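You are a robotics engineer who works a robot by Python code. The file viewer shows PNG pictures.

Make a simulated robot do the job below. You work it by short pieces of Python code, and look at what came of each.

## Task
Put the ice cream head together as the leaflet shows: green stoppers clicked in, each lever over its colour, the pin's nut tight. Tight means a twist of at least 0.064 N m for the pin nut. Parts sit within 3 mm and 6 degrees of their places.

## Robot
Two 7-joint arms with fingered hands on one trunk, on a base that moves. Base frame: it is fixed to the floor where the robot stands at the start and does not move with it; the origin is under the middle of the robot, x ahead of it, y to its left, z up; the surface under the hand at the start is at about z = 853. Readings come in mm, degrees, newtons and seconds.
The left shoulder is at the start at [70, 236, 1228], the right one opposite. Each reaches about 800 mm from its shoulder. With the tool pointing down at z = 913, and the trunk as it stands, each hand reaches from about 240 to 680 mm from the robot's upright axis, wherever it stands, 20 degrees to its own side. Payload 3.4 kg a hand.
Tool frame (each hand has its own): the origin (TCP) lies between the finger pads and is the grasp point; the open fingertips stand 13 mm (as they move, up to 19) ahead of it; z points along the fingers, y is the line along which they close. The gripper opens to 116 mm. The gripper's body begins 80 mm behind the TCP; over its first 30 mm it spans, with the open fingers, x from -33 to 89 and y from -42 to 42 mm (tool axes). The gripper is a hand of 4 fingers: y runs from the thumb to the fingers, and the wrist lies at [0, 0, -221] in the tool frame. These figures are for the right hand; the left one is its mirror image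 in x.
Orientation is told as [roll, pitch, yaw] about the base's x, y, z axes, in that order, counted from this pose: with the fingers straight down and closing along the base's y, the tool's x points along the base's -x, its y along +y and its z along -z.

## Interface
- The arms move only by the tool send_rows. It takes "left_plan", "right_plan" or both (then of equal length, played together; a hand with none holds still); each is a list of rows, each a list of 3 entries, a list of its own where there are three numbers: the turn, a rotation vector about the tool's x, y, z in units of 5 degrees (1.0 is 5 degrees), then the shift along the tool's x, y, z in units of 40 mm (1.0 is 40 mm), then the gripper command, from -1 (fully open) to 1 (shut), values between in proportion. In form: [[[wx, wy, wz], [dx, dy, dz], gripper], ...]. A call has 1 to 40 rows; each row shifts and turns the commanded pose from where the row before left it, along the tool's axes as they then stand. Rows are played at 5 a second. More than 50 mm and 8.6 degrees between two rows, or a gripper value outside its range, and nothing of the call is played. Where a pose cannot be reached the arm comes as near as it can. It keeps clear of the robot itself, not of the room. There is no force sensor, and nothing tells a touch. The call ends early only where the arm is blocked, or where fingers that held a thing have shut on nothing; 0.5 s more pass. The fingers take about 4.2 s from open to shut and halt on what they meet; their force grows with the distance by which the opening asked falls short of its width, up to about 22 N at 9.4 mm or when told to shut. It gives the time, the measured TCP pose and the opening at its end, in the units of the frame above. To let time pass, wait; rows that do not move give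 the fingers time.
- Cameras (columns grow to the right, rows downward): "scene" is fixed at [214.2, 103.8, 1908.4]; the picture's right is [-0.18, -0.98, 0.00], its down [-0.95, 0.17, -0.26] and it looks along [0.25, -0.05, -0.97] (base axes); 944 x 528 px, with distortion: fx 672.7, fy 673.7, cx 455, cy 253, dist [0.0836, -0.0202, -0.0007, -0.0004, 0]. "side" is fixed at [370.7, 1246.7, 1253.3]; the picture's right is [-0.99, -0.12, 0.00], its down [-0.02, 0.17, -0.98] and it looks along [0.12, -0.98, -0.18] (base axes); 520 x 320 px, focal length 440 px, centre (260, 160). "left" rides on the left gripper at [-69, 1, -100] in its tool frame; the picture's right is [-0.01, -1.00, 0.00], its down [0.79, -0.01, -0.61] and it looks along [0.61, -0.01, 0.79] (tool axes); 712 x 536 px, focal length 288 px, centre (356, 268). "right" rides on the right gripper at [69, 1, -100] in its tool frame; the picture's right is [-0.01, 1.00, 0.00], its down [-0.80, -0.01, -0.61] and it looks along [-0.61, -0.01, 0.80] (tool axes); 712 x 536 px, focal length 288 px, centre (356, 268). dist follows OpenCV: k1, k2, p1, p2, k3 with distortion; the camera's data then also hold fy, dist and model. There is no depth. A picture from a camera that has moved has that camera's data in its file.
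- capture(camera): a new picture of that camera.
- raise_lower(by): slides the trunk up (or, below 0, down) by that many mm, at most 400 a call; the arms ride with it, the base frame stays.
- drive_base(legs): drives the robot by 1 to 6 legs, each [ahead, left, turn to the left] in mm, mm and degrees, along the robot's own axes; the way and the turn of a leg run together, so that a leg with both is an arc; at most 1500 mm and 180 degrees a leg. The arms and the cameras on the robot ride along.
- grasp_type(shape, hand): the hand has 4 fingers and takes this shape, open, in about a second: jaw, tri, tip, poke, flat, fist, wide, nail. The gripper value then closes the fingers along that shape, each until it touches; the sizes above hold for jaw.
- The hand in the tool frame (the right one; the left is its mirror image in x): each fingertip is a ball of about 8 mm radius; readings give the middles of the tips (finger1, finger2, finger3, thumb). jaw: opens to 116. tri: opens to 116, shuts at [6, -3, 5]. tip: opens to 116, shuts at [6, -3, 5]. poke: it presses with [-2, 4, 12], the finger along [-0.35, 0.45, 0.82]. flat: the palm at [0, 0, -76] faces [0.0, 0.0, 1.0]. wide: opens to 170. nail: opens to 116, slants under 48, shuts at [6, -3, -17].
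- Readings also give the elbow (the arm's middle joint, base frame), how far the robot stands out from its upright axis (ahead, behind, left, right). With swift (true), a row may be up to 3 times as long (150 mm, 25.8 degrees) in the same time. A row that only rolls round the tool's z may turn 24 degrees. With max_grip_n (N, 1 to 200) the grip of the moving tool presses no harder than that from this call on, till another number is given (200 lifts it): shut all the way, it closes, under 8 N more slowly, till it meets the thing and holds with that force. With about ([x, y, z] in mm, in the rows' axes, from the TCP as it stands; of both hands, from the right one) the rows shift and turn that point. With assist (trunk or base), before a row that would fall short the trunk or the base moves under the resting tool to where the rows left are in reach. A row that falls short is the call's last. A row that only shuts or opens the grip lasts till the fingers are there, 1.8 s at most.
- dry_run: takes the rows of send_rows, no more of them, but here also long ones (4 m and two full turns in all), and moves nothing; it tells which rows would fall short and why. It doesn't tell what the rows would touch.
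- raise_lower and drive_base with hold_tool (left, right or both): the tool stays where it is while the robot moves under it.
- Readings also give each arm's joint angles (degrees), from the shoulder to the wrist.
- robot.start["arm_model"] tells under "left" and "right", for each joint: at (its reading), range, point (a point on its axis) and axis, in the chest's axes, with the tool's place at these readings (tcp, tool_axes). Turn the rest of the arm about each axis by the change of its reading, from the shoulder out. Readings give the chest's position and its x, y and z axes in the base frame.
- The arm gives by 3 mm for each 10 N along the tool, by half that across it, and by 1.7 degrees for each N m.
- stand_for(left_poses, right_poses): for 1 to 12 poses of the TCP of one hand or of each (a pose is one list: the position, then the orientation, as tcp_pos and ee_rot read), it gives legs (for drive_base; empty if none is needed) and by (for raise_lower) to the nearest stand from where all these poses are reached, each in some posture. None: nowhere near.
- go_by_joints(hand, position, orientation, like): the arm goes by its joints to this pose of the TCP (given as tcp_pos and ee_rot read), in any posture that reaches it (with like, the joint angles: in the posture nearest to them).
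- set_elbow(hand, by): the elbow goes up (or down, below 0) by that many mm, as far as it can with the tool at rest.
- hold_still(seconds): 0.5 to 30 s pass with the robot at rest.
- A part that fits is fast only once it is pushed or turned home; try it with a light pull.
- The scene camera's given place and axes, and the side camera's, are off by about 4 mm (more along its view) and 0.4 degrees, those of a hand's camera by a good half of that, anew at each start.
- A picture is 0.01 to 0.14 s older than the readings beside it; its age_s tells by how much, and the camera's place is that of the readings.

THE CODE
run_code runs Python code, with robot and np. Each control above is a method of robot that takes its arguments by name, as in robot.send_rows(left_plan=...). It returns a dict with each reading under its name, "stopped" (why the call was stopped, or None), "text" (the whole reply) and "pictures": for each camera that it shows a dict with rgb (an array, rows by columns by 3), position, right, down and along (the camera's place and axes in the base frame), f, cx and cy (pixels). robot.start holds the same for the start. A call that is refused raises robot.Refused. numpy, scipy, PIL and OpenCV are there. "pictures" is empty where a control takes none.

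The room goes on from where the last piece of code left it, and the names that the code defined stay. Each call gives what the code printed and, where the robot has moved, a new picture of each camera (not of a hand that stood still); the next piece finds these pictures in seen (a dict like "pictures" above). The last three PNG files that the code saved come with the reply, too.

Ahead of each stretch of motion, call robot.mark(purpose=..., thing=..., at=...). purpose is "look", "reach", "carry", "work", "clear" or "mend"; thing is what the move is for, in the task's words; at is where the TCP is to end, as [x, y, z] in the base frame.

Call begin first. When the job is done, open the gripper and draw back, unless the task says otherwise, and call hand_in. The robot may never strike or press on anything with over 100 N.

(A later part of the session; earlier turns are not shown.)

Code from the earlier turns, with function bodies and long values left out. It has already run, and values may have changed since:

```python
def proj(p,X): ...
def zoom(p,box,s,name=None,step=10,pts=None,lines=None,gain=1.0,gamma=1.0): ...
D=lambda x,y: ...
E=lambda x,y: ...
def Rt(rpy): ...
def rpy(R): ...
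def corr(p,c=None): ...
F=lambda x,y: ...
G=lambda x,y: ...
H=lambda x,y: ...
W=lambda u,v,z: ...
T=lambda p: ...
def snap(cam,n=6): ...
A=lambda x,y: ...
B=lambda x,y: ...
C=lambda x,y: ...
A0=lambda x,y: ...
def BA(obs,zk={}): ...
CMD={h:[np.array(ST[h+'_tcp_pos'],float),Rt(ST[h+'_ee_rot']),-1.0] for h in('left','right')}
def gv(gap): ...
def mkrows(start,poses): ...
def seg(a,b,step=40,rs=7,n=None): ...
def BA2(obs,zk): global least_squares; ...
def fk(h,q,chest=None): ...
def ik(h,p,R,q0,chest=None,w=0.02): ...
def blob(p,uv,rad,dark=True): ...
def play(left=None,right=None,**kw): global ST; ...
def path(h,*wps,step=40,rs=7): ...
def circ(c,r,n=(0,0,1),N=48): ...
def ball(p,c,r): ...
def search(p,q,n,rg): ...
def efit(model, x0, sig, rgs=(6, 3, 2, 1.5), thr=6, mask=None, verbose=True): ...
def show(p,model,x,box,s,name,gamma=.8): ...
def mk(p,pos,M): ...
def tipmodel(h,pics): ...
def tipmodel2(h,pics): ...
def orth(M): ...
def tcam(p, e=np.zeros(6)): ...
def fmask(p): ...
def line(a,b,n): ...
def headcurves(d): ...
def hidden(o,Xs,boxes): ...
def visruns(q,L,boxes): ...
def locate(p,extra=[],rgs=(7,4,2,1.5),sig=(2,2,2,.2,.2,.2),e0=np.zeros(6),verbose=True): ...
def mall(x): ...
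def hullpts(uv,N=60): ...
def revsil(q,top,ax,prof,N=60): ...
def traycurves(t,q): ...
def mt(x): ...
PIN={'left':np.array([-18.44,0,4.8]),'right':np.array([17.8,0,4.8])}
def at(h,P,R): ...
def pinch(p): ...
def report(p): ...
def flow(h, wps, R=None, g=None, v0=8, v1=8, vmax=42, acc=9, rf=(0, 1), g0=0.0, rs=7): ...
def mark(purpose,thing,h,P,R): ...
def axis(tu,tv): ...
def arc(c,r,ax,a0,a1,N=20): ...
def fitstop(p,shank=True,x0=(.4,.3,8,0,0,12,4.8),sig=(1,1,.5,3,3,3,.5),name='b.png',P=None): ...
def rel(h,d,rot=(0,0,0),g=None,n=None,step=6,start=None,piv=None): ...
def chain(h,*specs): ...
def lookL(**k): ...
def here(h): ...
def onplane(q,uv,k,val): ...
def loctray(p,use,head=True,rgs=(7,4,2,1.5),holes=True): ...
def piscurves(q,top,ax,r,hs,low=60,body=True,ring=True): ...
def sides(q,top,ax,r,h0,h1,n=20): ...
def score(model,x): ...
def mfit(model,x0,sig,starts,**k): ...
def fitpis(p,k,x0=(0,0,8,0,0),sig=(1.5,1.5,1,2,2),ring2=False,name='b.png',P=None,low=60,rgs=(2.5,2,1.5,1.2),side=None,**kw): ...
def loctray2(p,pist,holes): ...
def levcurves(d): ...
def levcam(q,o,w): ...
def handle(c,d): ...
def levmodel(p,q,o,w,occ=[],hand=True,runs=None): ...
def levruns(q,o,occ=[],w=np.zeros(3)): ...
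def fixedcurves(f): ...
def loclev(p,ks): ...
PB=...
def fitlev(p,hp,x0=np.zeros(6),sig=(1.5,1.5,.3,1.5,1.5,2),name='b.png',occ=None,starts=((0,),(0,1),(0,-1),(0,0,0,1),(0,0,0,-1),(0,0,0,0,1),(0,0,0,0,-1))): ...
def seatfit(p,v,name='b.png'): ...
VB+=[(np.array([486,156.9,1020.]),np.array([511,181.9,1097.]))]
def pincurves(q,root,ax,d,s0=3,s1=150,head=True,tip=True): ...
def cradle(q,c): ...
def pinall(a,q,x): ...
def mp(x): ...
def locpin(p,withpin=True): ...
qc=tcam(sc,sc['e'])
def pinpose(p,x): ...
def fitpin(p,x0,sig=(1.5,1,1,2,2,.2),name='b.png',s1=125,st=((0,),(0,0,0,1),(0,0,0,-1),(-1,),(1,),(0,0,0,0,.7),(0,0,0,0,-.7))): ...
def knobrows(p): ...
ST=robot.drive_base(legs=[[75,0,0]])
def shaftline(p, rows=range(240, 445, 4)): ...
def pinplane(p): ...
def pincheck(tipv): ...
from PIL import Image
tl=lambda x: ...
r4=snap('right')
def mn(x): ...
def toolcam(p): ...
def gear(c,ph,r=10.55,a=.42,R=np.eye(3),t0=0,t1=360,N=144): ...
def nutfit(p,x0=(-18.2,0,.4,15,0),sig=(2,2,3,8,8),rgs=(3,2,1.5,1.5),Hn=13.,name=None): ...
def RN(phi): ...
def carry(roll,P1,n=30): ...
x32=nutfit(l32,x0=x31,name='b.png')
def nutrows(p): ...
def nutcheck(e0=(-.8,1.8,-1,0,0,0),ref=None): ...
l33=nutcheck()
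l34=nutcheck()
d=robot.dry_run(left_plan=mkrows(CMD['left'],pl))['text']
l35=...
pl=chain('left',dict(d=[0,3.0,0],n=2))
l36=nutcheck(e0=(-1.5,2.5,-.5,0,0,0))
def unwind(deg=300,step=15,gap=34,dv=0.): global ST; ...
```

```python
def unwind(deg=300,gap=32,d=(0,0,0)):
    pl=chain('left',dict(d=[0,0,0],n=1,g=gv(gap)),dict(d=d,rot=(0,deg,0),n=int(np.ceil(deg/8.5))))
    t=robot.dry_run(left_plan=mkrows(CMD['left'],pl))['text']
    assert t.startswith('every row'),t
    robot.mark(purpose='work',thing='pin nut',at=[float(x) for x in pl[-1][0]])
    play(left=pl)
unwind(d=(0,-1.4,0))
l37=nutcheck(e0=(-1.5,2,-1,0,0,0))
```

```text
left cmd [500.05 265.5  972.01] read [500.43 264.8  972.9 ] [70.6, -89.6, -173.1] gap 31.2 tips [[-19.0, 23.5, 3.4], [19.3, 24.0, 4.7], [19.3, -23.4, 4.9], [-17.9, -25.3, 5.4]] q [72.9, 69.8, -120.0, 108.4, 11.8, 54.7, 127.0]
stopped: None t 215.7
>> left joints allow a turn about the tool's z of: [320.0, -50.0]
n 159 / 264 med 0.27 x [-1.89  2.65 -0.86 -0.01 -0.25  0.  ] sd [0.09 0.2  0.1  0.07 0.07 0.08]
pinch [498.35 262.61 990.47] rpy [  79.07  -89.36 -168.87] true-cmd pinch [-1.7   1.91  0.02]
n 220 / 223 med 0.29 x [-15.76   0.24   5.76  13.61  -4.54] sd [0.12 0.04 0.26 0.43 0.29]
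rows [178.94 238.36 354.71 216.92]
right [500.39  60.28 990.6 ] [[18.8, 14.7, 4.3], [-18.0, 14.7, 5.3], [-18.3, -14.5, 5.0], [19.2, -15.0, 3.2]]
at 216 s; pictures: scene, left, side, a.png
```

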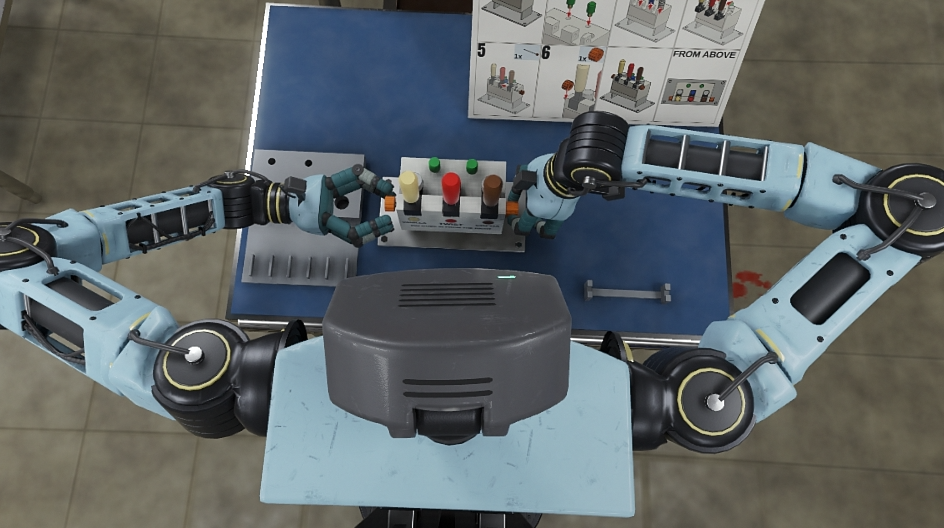

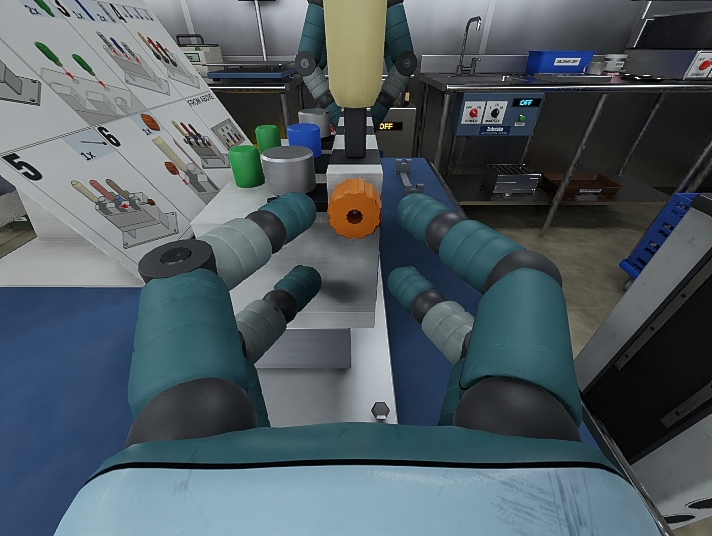

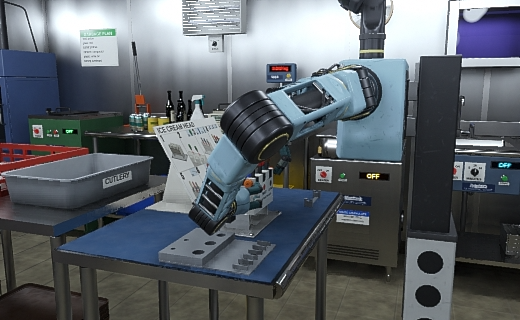

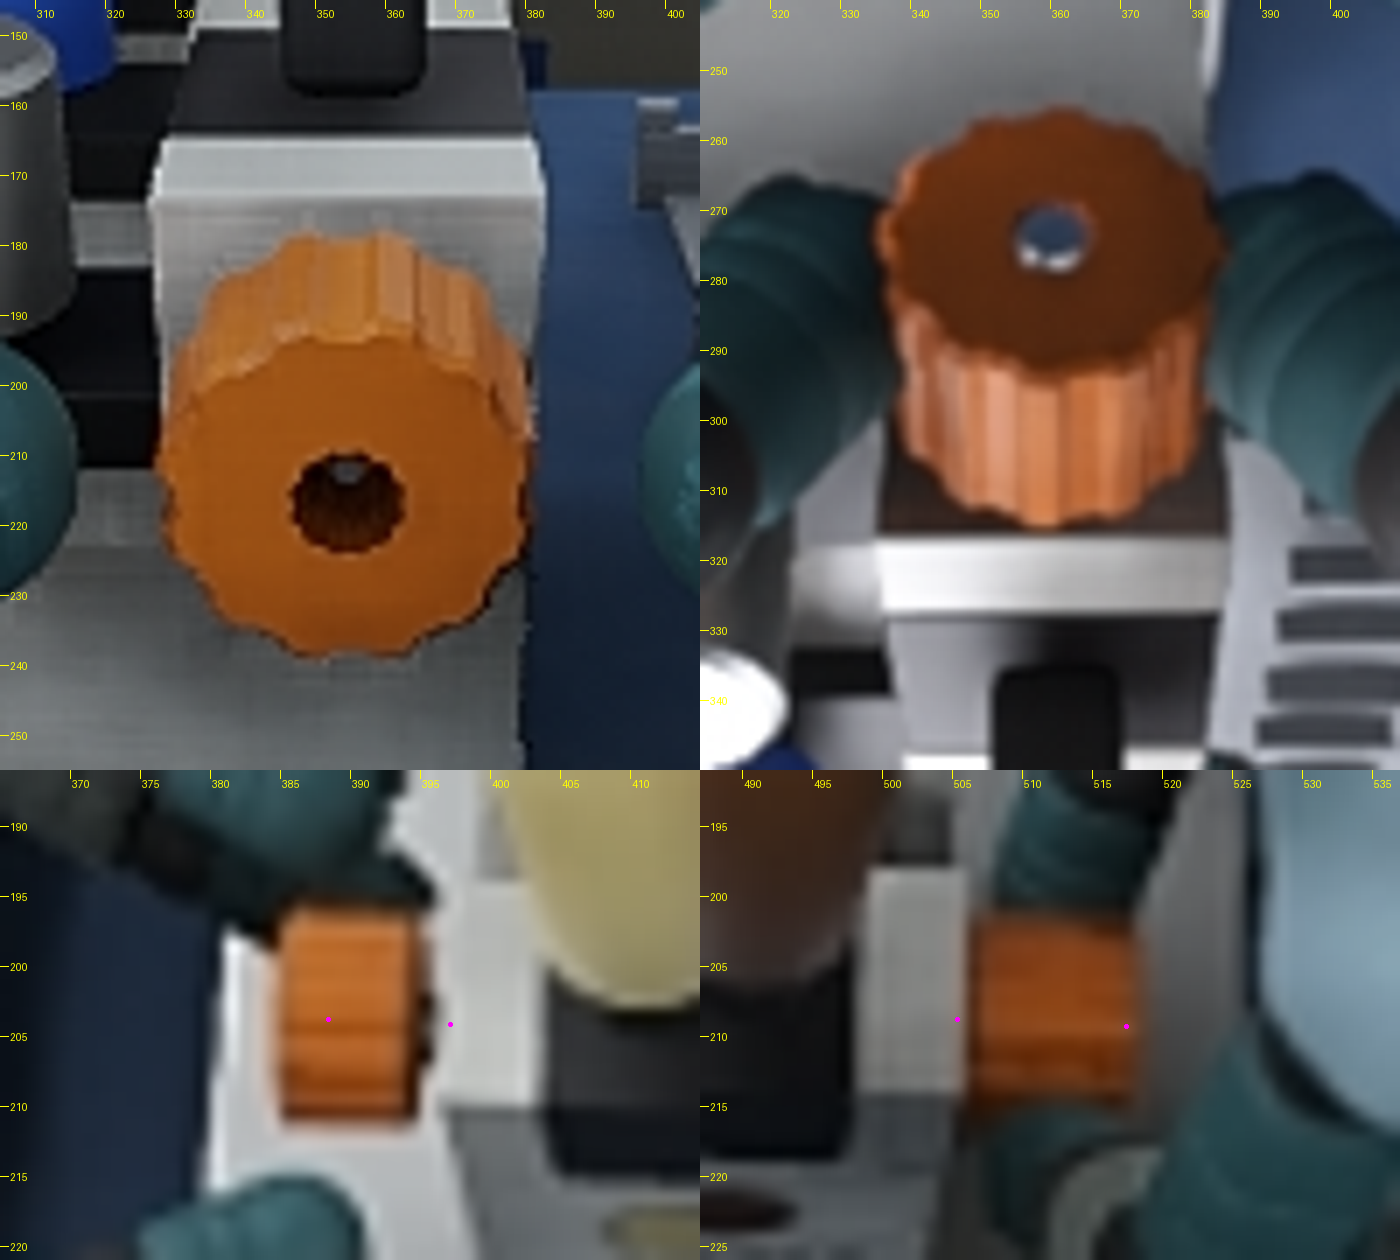

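```python
def knobfit(r,x0=None,name=None):
    q=tcam(r4,r4['e'])
    Rk=np.c_[[1,0,0],[0,0,-1],[0,1,0]].astype(float)
    def cur(x):
        c=np.array(x[:3]); return [gear(c,x[3],R=Rk),gear(c+[0,x[4],0],x[3],R=Rk,t0=215,t1=325,N=44)]
    if x0 is None: x0=KX
    x=efit(lambda x:[(r,proj(q,k)) for k in cur(x)],x0,(1,1,1,10,1),rgs=(3,2,1.5,1.5),verbose=False)
    if name: zoom(q|{'rgb':r['rgb']},(320,240,400,330),10,name,lines=cur(x))
    return x,np.median(np.abs(efit.last[1]))
res=[knobfit(l37['r'],[498.6,74,990.3,ph,16]) for ph in(0,10,20)]; print(res); KX=min(res,key=lambda t:t[1])[0]
def quick():
    p=snap('left'); r=snap('right'); best=None
    import io,contextlib
    with contextlib.redirect_stdout(io.StringIO()):
        for ph in(15,5,25):
            x=nutfit(p,x0=[*x32[:3],ph,x32[4]]); m=np.abs(efit.last[1]).mean()
            if best is None or m<best[0]: best=(m,x)
        locate(p,e0=np.array([-1.7,2.3,-.7,0,0,0]),extra=VB+PB)
    k=knobfit(r)[0]; print('   nut',best[1],'knob',k,'pinch',pinch(p)); p['r']=r; return p,best[1],k
def stroke(parts=(100,100,100),feed=0.3):
    for a in parts:
        pl=chain('left',dict(d=[0,-feed*a/100,0],rot=(0,-a,0),n=int(np.ceil(a/8.4))))
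        robot.mark(purpose='work',thing='pin nut',at=[float(x) for x in pl[-1][0]])
        play(left=pl); p,x,k=quick()
        if ST['stopped'] or abs((x[3]-14+15)%30-15)>4 or abs(k[3]-KX[3])>4: print('change seen'); break
pl=chain('left',dict(d=[.2,-2.2,-.3],n=1),dict(d=[0,0,0],n=1,g=gv(14)))
play(left=pl); quick()
stroke()
l38=nutcheck(e0=(-1.5,2,-1,0,0,0))
```

```text
[(array([498.84,  73.34, 989.76,   5.05,  17.03]), np.float64(0.2063266972018245)), (array([498.84,  73.34, 989.76,   5.11,  17.04]), np.float64(0.20668721957235947)), (array([499.25,  73.65, 990.06,  21.83,  17.27]), np.float64(0.5152311471181922))]
left cmd [500.25 263.3  971.71] read [500.82 263.04 971.9 ] [64.4, -89.6, -167.0] gap 14.8 tips [[-19.4, 17.8, 4.4], [18.5, 7.3, 0.7], [19.0, -5.9, 1.0], [-18.0, -15.4, 5.0]] q [72.7, 69.5, -119.9, 108.4, 12.0, 54.4, 126.9]
stopped: None t 217.2
>> left joints allow a turn about the tool's z of: [320.0, -50.0]
   nut [-16.49   0.91   2.75  13.54  -4.52] knob [498.81  73.33 989.78   5.14  17.06] pinch [498.34 259.8  989.75]
left cmd [518.41 263.   993.35] read [518.39 262.9  993.3 ] [90.0, 10.1, 167.2] gap 13.8 tips [[-19.7, 18.0, 4.7], [18.3, 9.4, 2.7], [19.1, -10.0, 3.2], [-18.9, -15.1, 4.5]] q [60.4, 71.4, -100.3, 108.2, 3.6, 53.9, 38.2]
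stopped: None t 220.3
>> left joints allow a turn about the tool's z of: [220.0, -150.0]
   nut [-16.01   1.03   3.23  31.27  -4.98] knob [498.83  73.75 989.42   5.21  17.42] pinch [498.39 260.27 989.97]
change seen
n 110 / 155 med 0.2 x [-1.83  2.22 -0.16 -0.02  0.19  0.22] sd [0.11 0.16 0.09 0.08 0.08 0.05]
pinch [498.4  260.28 989.97] rpy [  90.02    9.91 -179.88] true-cmd pinch [-1.85  2.08 -0.18]
n 198 / 223 med 0.48 x [-16.53   0.93   2.52  27.02  -3.51] sd [0.14 0.04 0.3  0.52 0.37]
rows [180.55 240.28 352.78 219.29]
right [500.39  60.28 990.5 ] [[18.8, 14.7, 4.3], [-18.0, 14.7, 5.3], [-18.3, -14.5, 5.0], [19.2, -15.0, 3.2]]
at 220 s; pictures: scene, left, side, a.png
```

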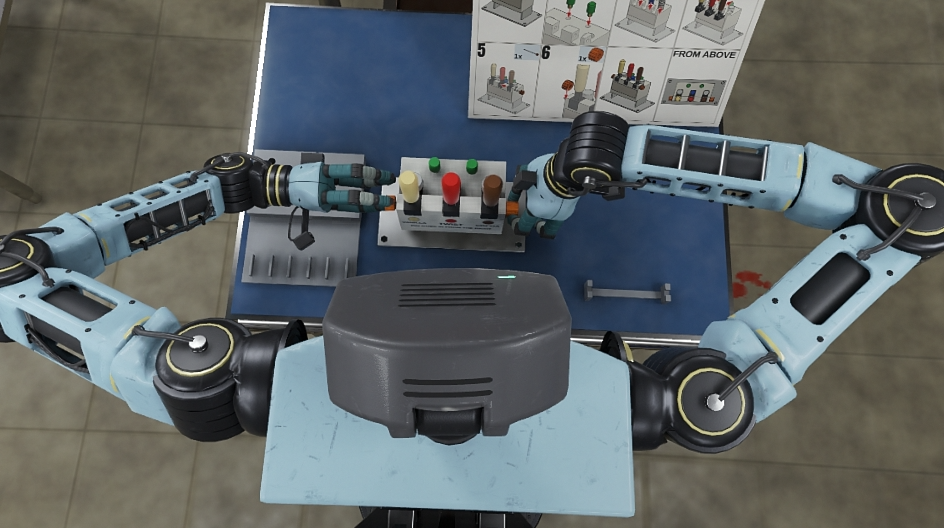

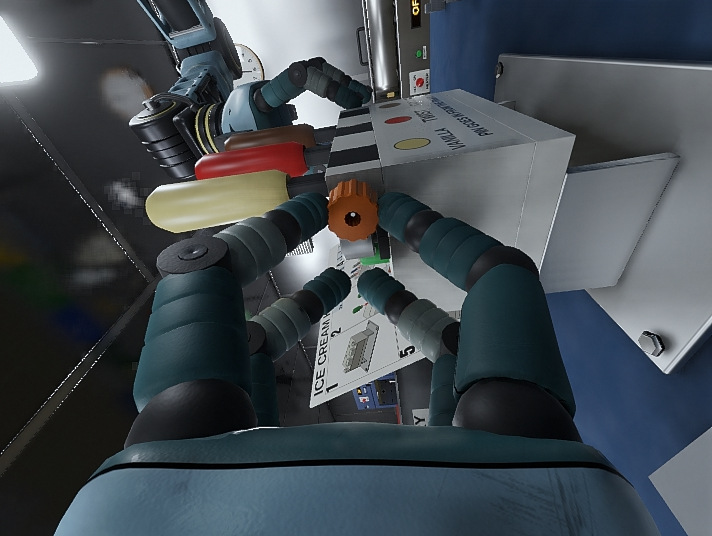

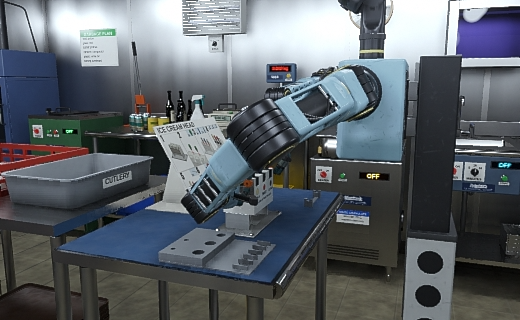

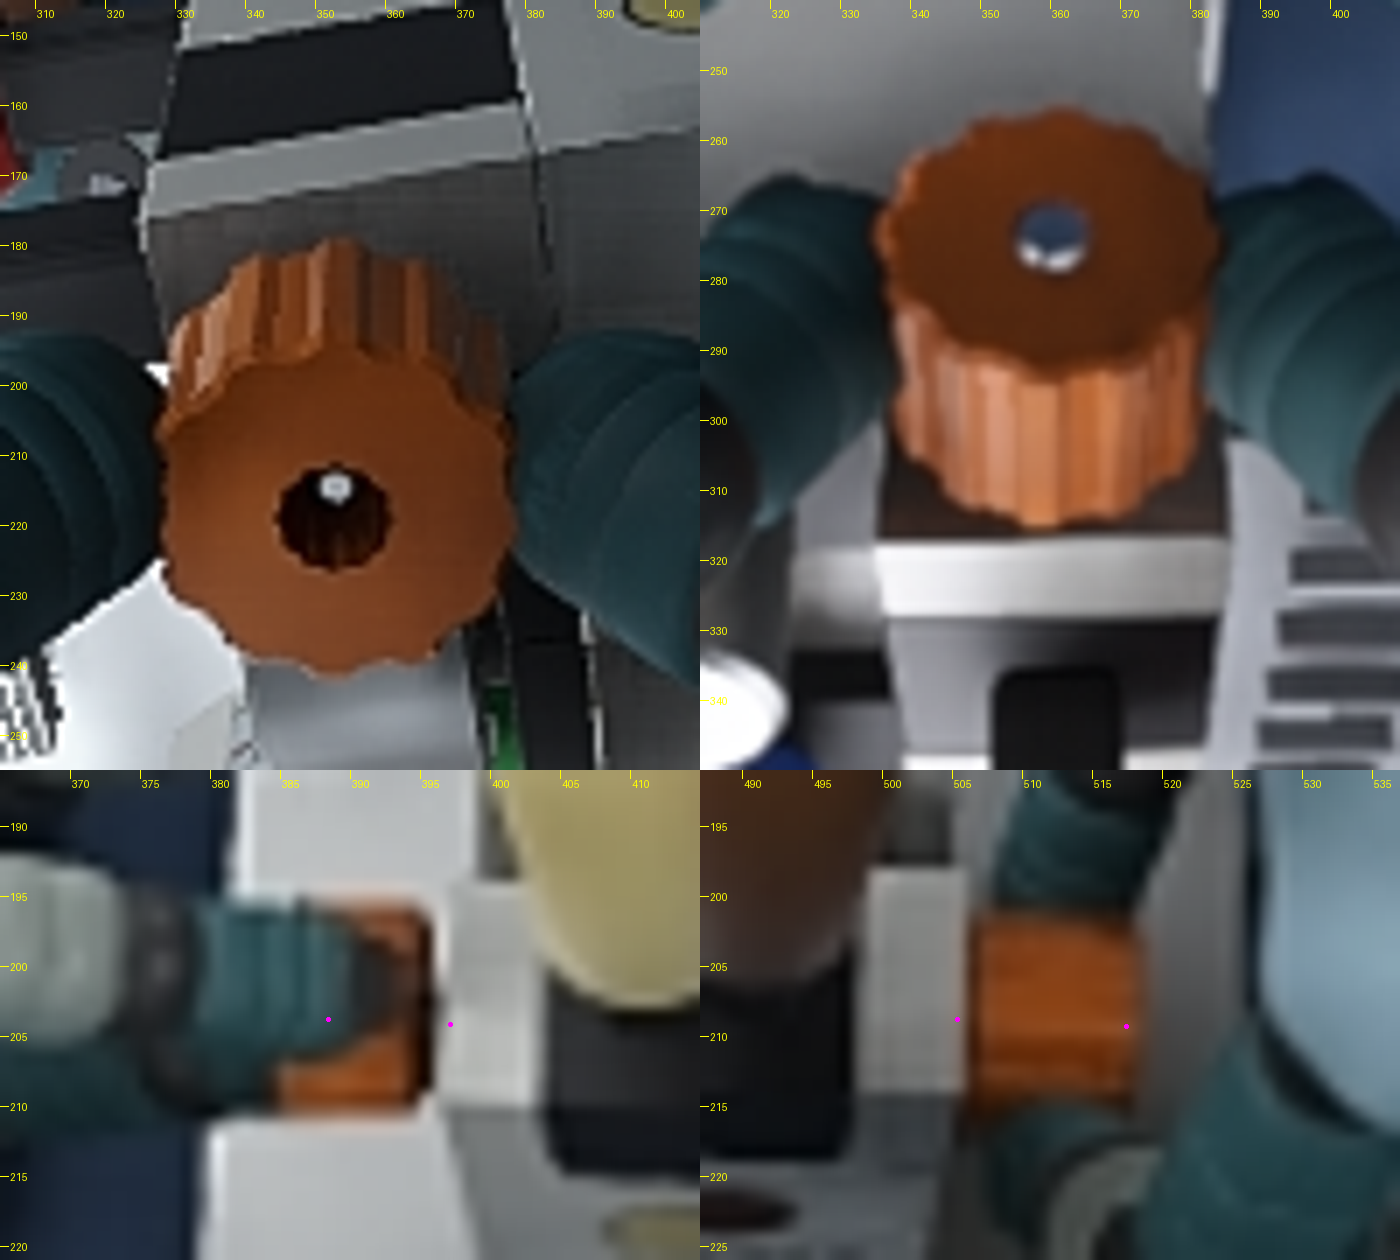

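```python
def step(a,feed=0.):
    pl=chain('left',dict(d=[0,-feed,0],rot=(0,-a,0),n=int(np.ceil(a/8.4))))
    robot.mark(purpose='work',thing='pin nut',at=[float(x) for x in pl[-1][0]])
    play(left=pl); return quick()[0]
S=[l38,step(12),step(12)]
im=Image.new('RGB',(1500,1100))
for i,p in enumerate(S): im.paste(zoom(p,(305,150,405,260),5),(500*i,0)); im.paste(zoom(p['r'],(310,240,410,350),5),(500*i,550))
im.save('a.png')
```

```text
left cmd [517.35 263.   997.06] read [515.99 264.   997.8 ] [89.8, 22.3, 167.1] gap 14.1 tips [[-19.2, 16.8, 4.3], [19.5, 10.0, 3.2], [19.1, -10.2, 1.9], [-18.9, -15.1, 4.5]] q [60.7, 72.1, -100.3, 109.1, 3.3, 53.6, 26.5]
stopped: None t 221.3
>> left joints allow a turn about the tool's z of: [210.0, -160.0]
   nut [-16.37   0.86   2.87  -0.53  -4.49] knob [498.84  73.82 989.42   4.71  17.38] pinch [498.17 259.62 989.78]
left cmd [ 515.54  263.   1000.46] read [ 515.83  262.42 1001.2 ] [89.8, 34.3, 167.2] gap 13.4 tips [[-18.9, 16.6, 5.6], [19.0, 9.2, 3.0], [19.3, -10.4, 2.9], [-18.9, -15.1, 4.5]] q [58.8, 72.8, -97.9, 110.1, 2.3, 53.2, 15.4]
stopped: None t 222.3
>> left joints allow a turn about the tool's z of: [200.0, -170.0]
   nut [-16.44   1.14   2.58  28.1   -4.24] knob [498.82  73.79 989.39   4.94  17.43] pinch [497.77 260.7  989.39]
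at 222 s; pictures: scene, left, side, a.png
```

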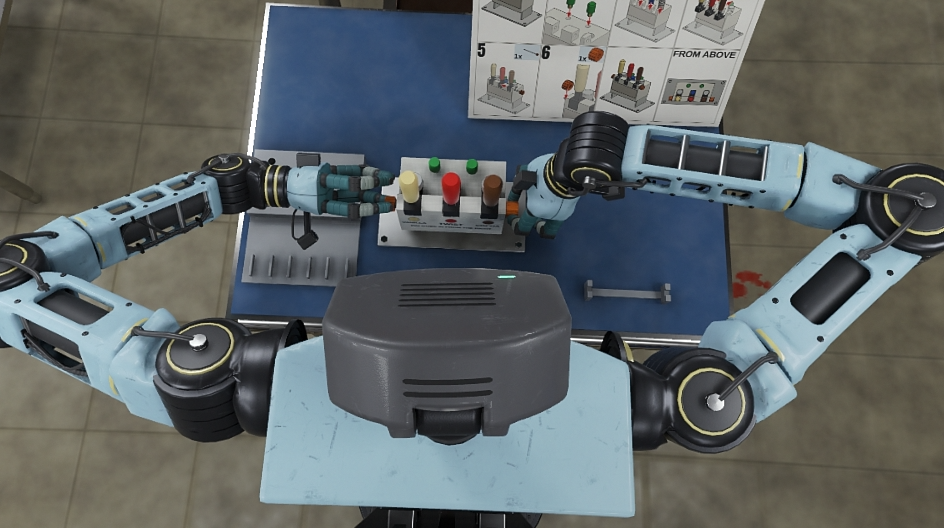

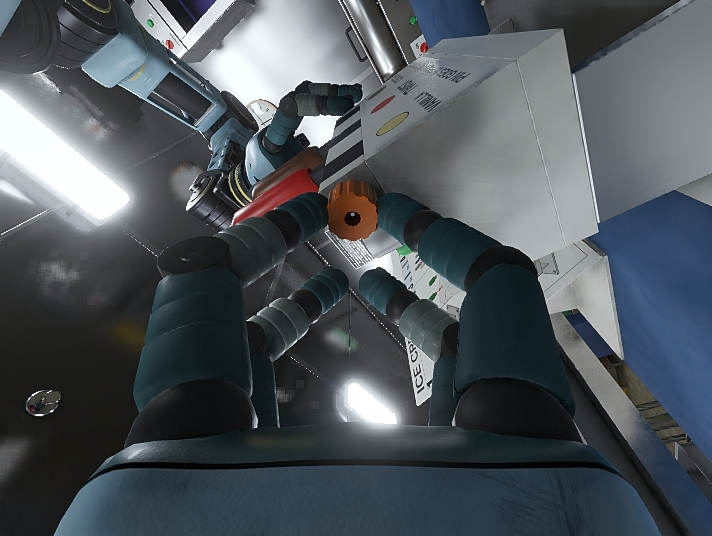

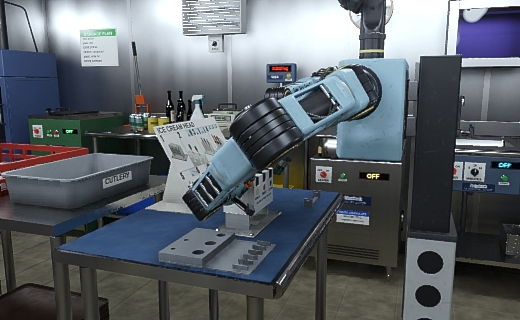

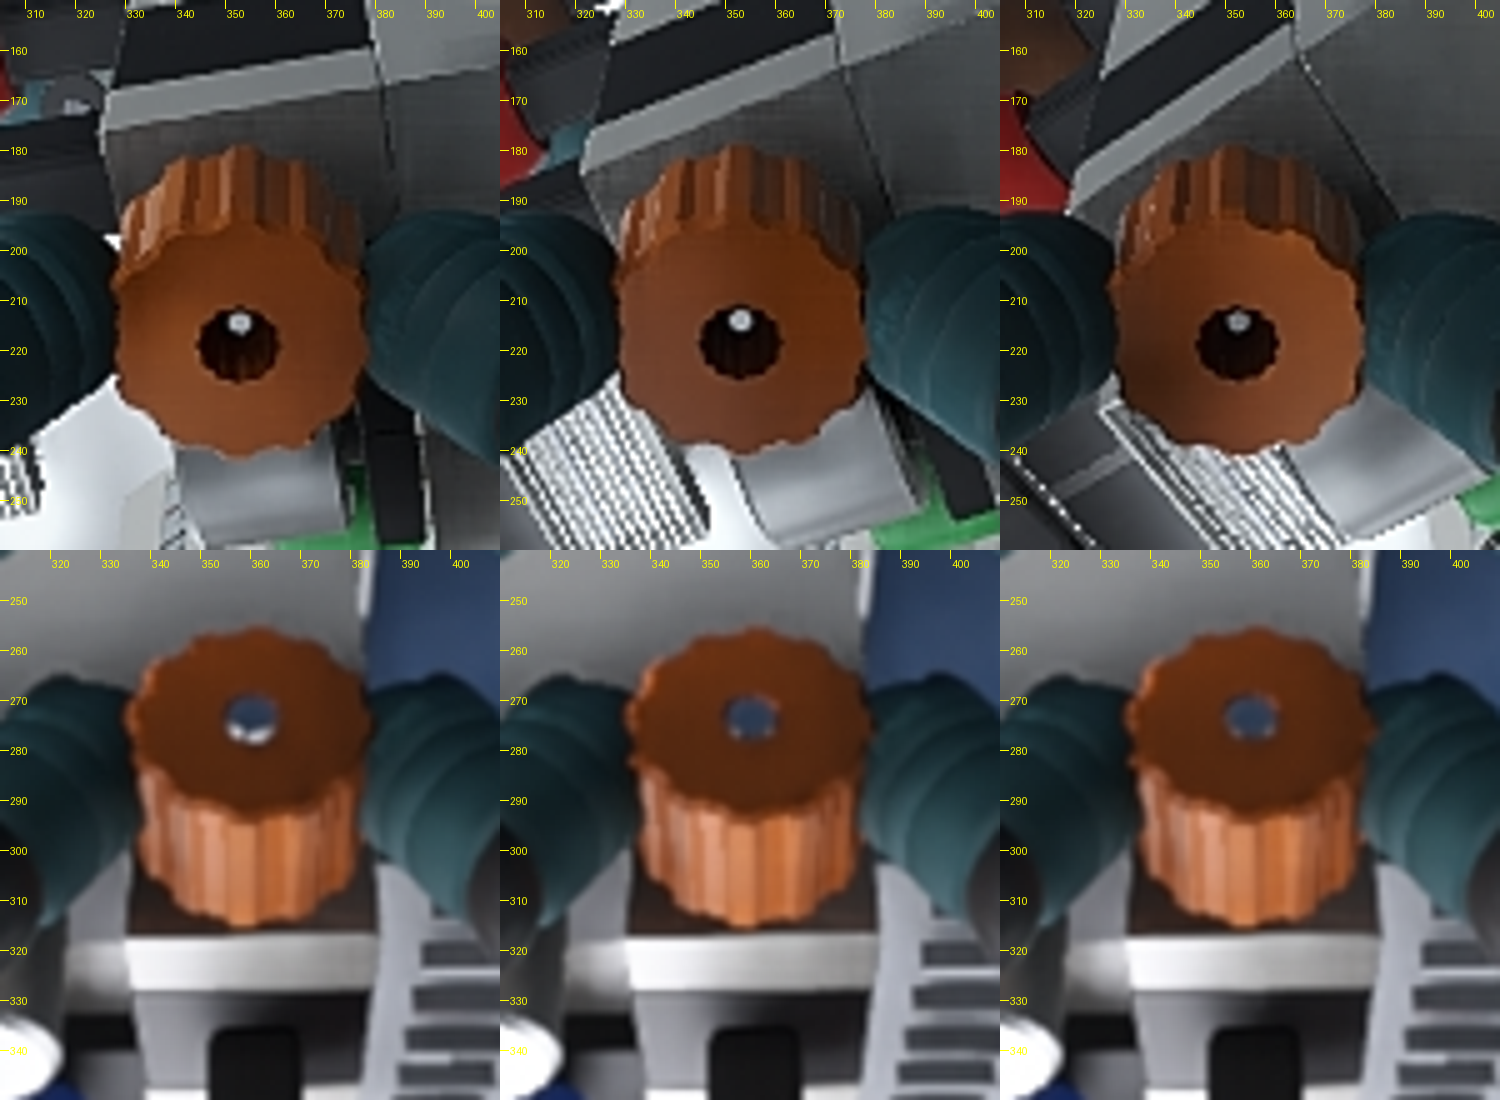

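```python
S=[step(76,.25),step(12)]
im=Image.new('RGB',(1500,1100))
for i,p in enumerate(S): im.paste(zoom(p,(305,150,405,260),5),(500*i,0)); im.paste(zoom(p['r'],(310,240,410,350),5),(500*i,550))
c=snap('scene',12); cand=[[498.6,v,989.7] for v in(260,247.4,91.4,74)]
im.paste(zoom(qc|{'rgb':c['rgb']},(370,186,405,221),14,step=5,pts=cand),(1000,0))
im.save('a.png')
```

```text
left cmd [ 493.94  262.75 1007.48] read [ 495.25  263.22 1008.4 ] [-89.5, 69.8, -12.1] gap 15.5 tips [[-18.6, 17.7, 4.8], [18.9, 12.7, 3.9], [19.1, -13.0, 3.9], [-18.9, -15.8, 4.4]] q [50.7, 76.8, -89.9, 115.4, -0.6, 51.7, -59.2]
stopped: None t 224.9
>> left joints allow a turn about the tool's z of: [120.0, -240.0]
   nut [-15.99   1.1    4.01  25.84  -4.82] knob [498.62  73.41 989.63   3.79  17.17] pinch [499.11 260.72 989.02]
left cmd [ 490.48  262.75 1005.79] read [ 490.08  262.05 1005.7 ] [-89.8, 57.7, -12.5] gap 15.6 tips [[-19.2, 17.3, 4.2], [18.9, 12.7, 3.9], [19.1, -13.0, 3.9], [-18.9, -15.8, 4.4]] q [48.3, 77.1, -88.1, 115.8, -1.0, 51.6, -71.7]
stopped: None t 225.9
>> left joints allow a turn about the tool's z of: [110.0, -260.0]
   nut [-17.03   0.63   1.71  24.38  -3.74] knob [498.66  73.36 989.74   4.04  17.08] pinch [498.81 260.97 988.56]
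at 226 s; pictures: scene, left, side, a.png
```

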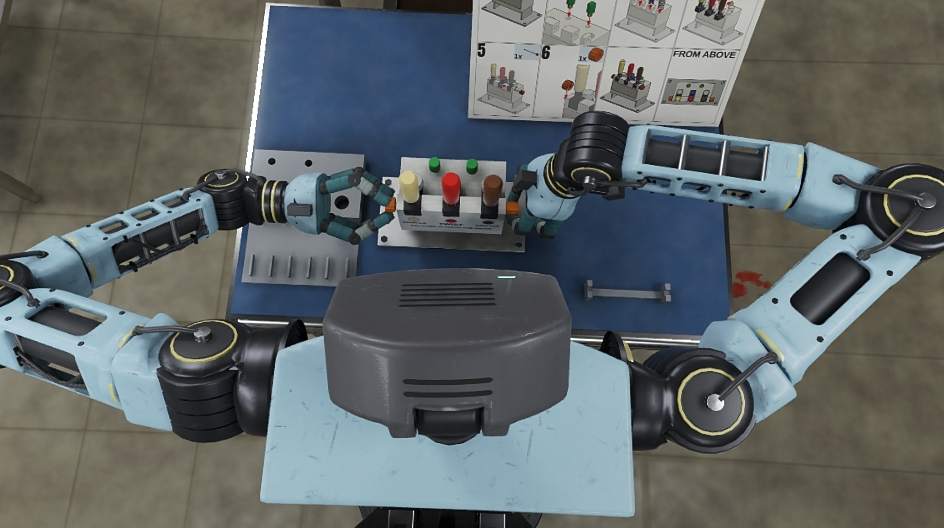

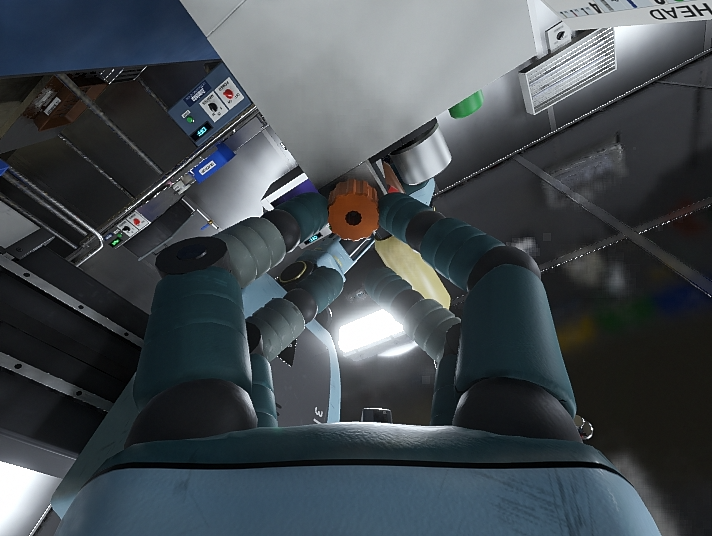

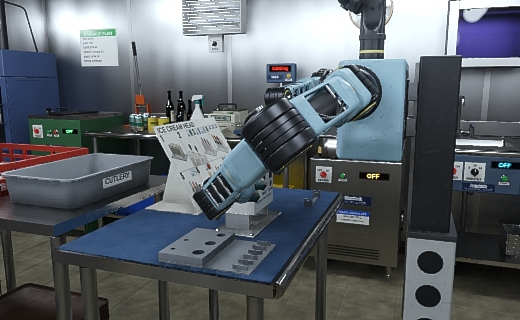

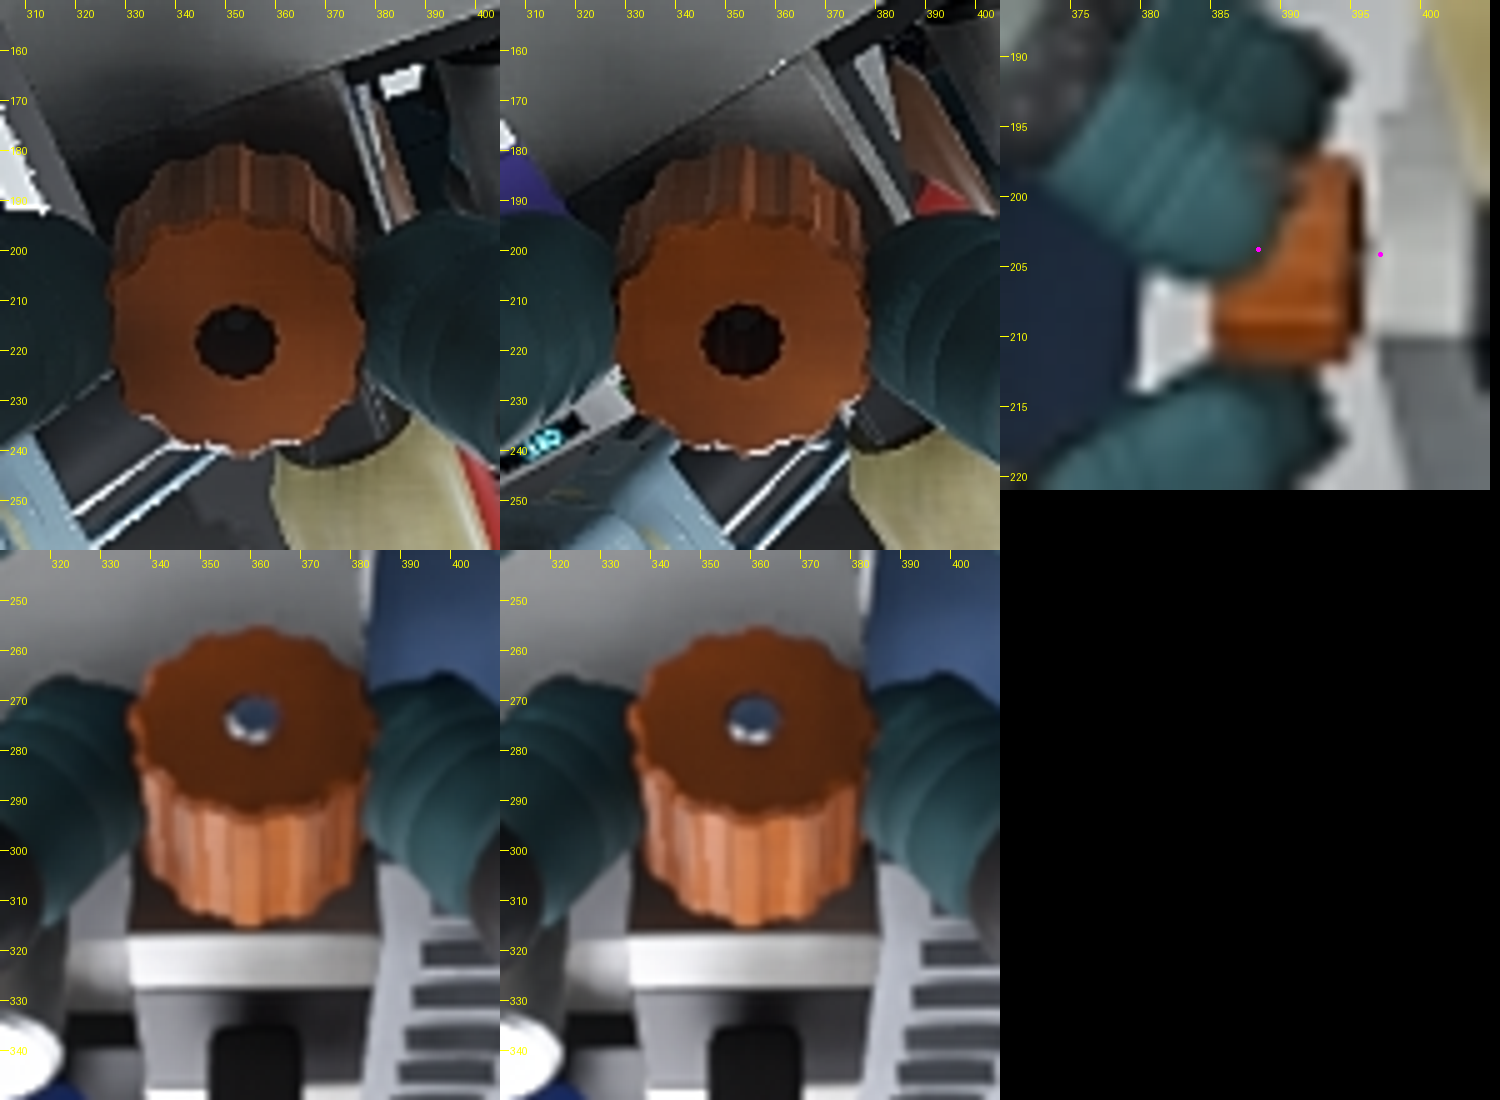

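```python
def sheet(S):
    im=Image.new('RGB',(1500,1100))
    for i,p in enumerate(S[-2:]): im.paste(zoom(p,(305,150,405,260),5),(500*i,0)); im.paste(zoom(p['r'],(310,240,410,350),5),(500*i,550))
    c=snap('scene',12); cand=[[498.6,v,989.7] for v in(260,247.4,91.4,74)]
    im.paste(zoom(qc|{'rgb':c['rgb']},(370,186,405,221),14,step=5,pts=cand),(1000,0)); im.paste(zoom(qc|{'rgb':c['rgb']},(492,191,527,226),14,step=5,pts=cand),(1000,550))
    im.save('a.png'); return c
S=[step(76,.5),step(12)]; c=sheet(S)
```

```text
left cmd [482.71 262.25 984.45] read [481.65 262.61 985.1 ] [-90.0, -18.4, -12.7] gap 15.4 tips [[-19.2, 17.3, 4.2], [19.1, 14.1, 4.0], [19.1, -13.0, 3.9], [-18.9, -15.8, 4.4]] q [37.5, 75.0, -79.9, 113.3, -3.7, 52.4, -149.0]
stopped: None t 228.5
>> left joints allow a turn about the tool's z of: [30.0, -340.0]
   nut [-16.41   0.45   2.4   22.46  -3.99] knob [498.64  73.14 989.91   3.93  16.94] pinch [499.6  258.67 989.49]
left cmd [484.28 262.25 980.93] read [485.21 263.21 980.8 ] [-90.3, -30.3, -12.7] gap 14.7 tips [[-18.9, 17.2, 5.4], [19.1, 14.1, 4.0], [19.1, -13.0, 3.9], [-18.9, -15.8, 4.4]] q [35.4, 74.1, -77.8, 112.1, -4.4, 53.0, -160.5]
stopped: None t 229.5
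>> left joints allow a turn about the tool's z of: [10.0, -350.0]
   nut [-16.67   0.36   2.5   21.42  -3.65] knob [498.7   72.99 990.01   4.36  16.9 ] pinch [500.06 260.58 990.09]
at 229 s; pictures: scene, left, side, a.png
```

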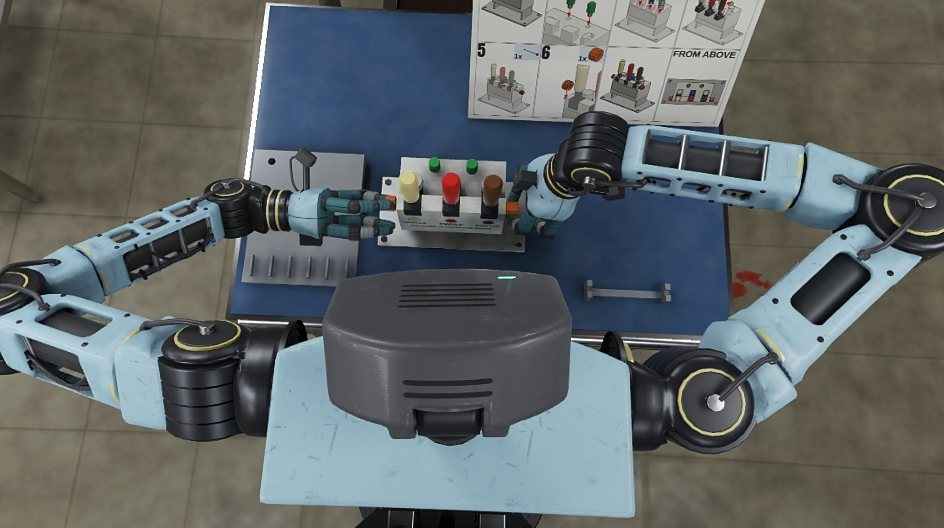

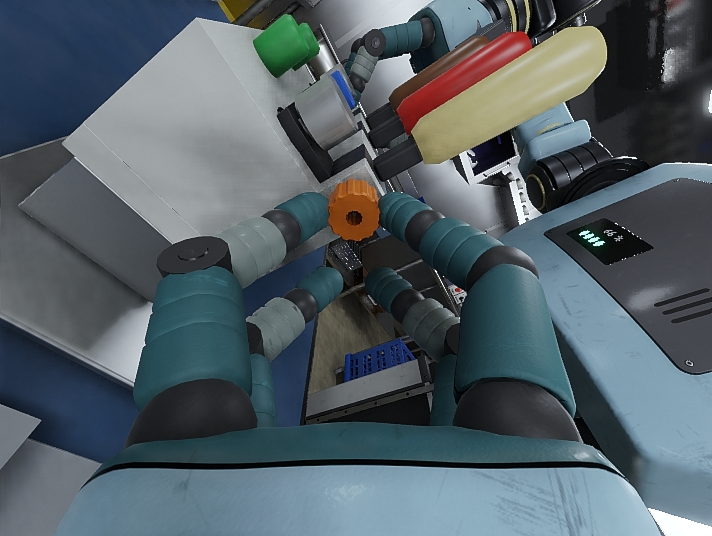

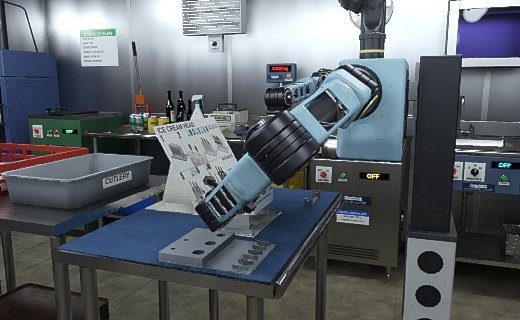

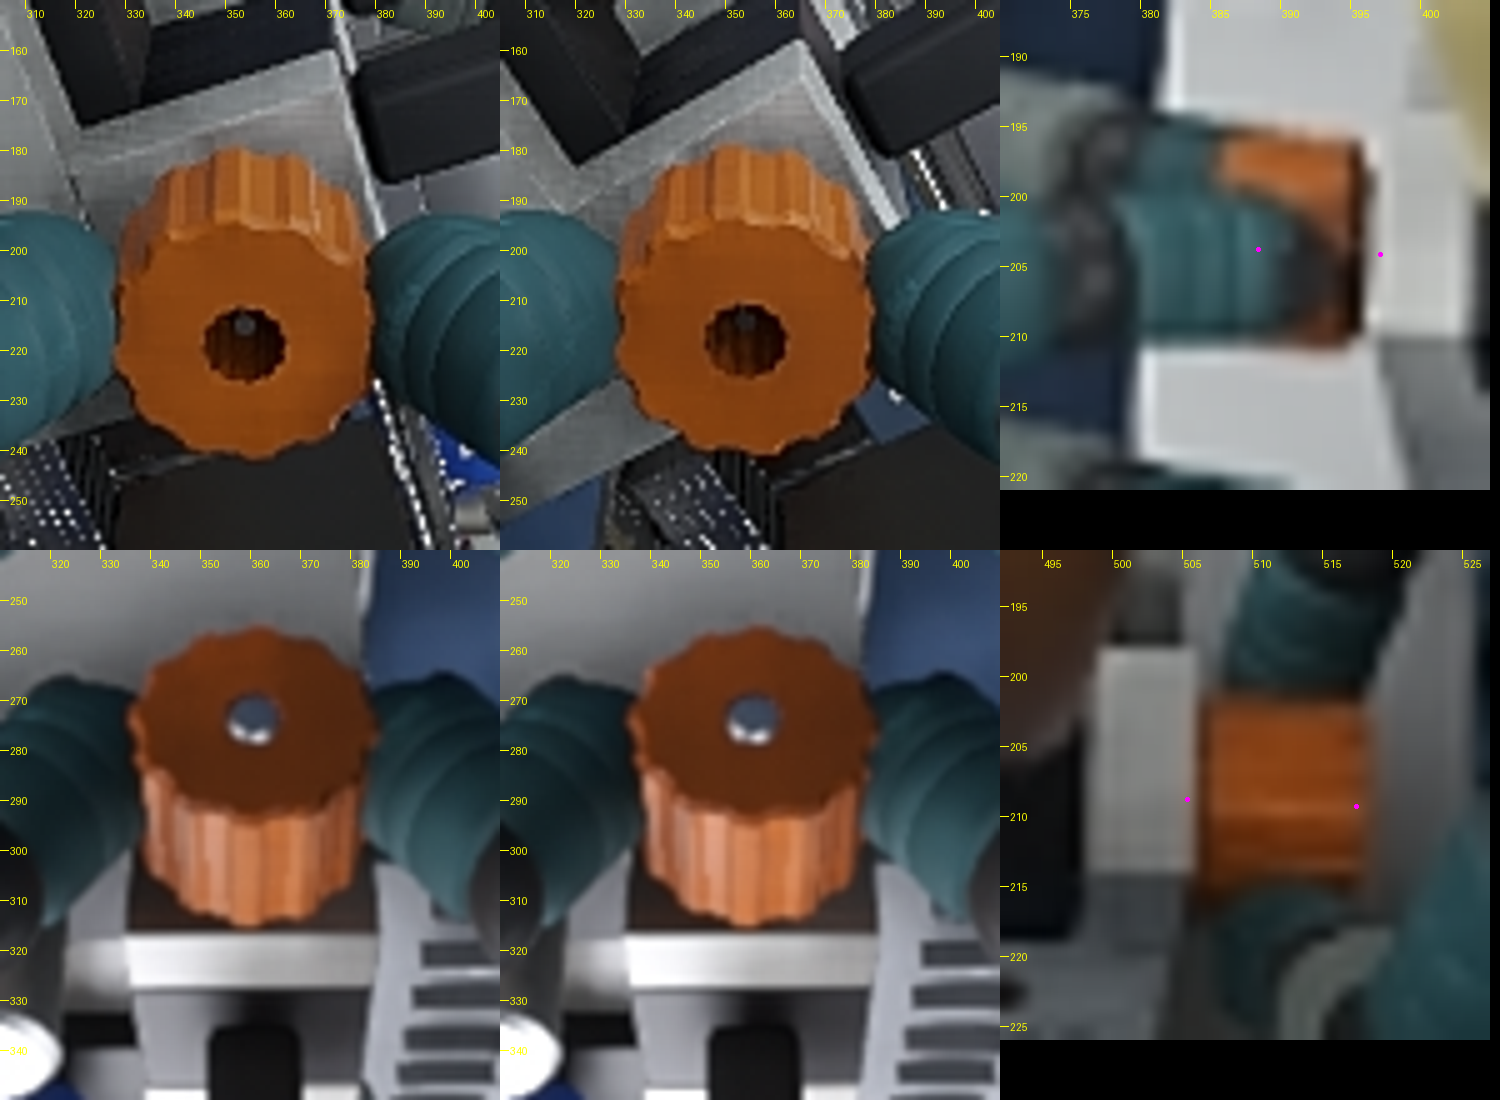

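```python
unwind(294,d=(0,0.3,0))
S=[quick()[0]]; c=sheet(S)
```

```text
left cmd [502.18 262.55 971.81] read [503.2  262.96 973.1 ] [89.0, -83.9, 168.4] gap 33.5 tips [[-18.6, 24.6, 5.2], [19.0, 24.2, 4.2], [18.9, -22.6, 3.8], [-19.8, -23.5, 3.7]] q [71.7, 69.3, -118.2, 107.7, 11.4, 54.6, 122.1]
stopped: None t 237.8
>> left joints allow a turn about the tool's z of: [310.0, -60.0]
   nut [-15.91  -1.5    4.08  14.54  -4.32] knob [498.84  73.08 989.9    4.46  16.92] pinch [499.96 260.25 990.66]
at 238 s; pictures: scene, left, side, a.png
```

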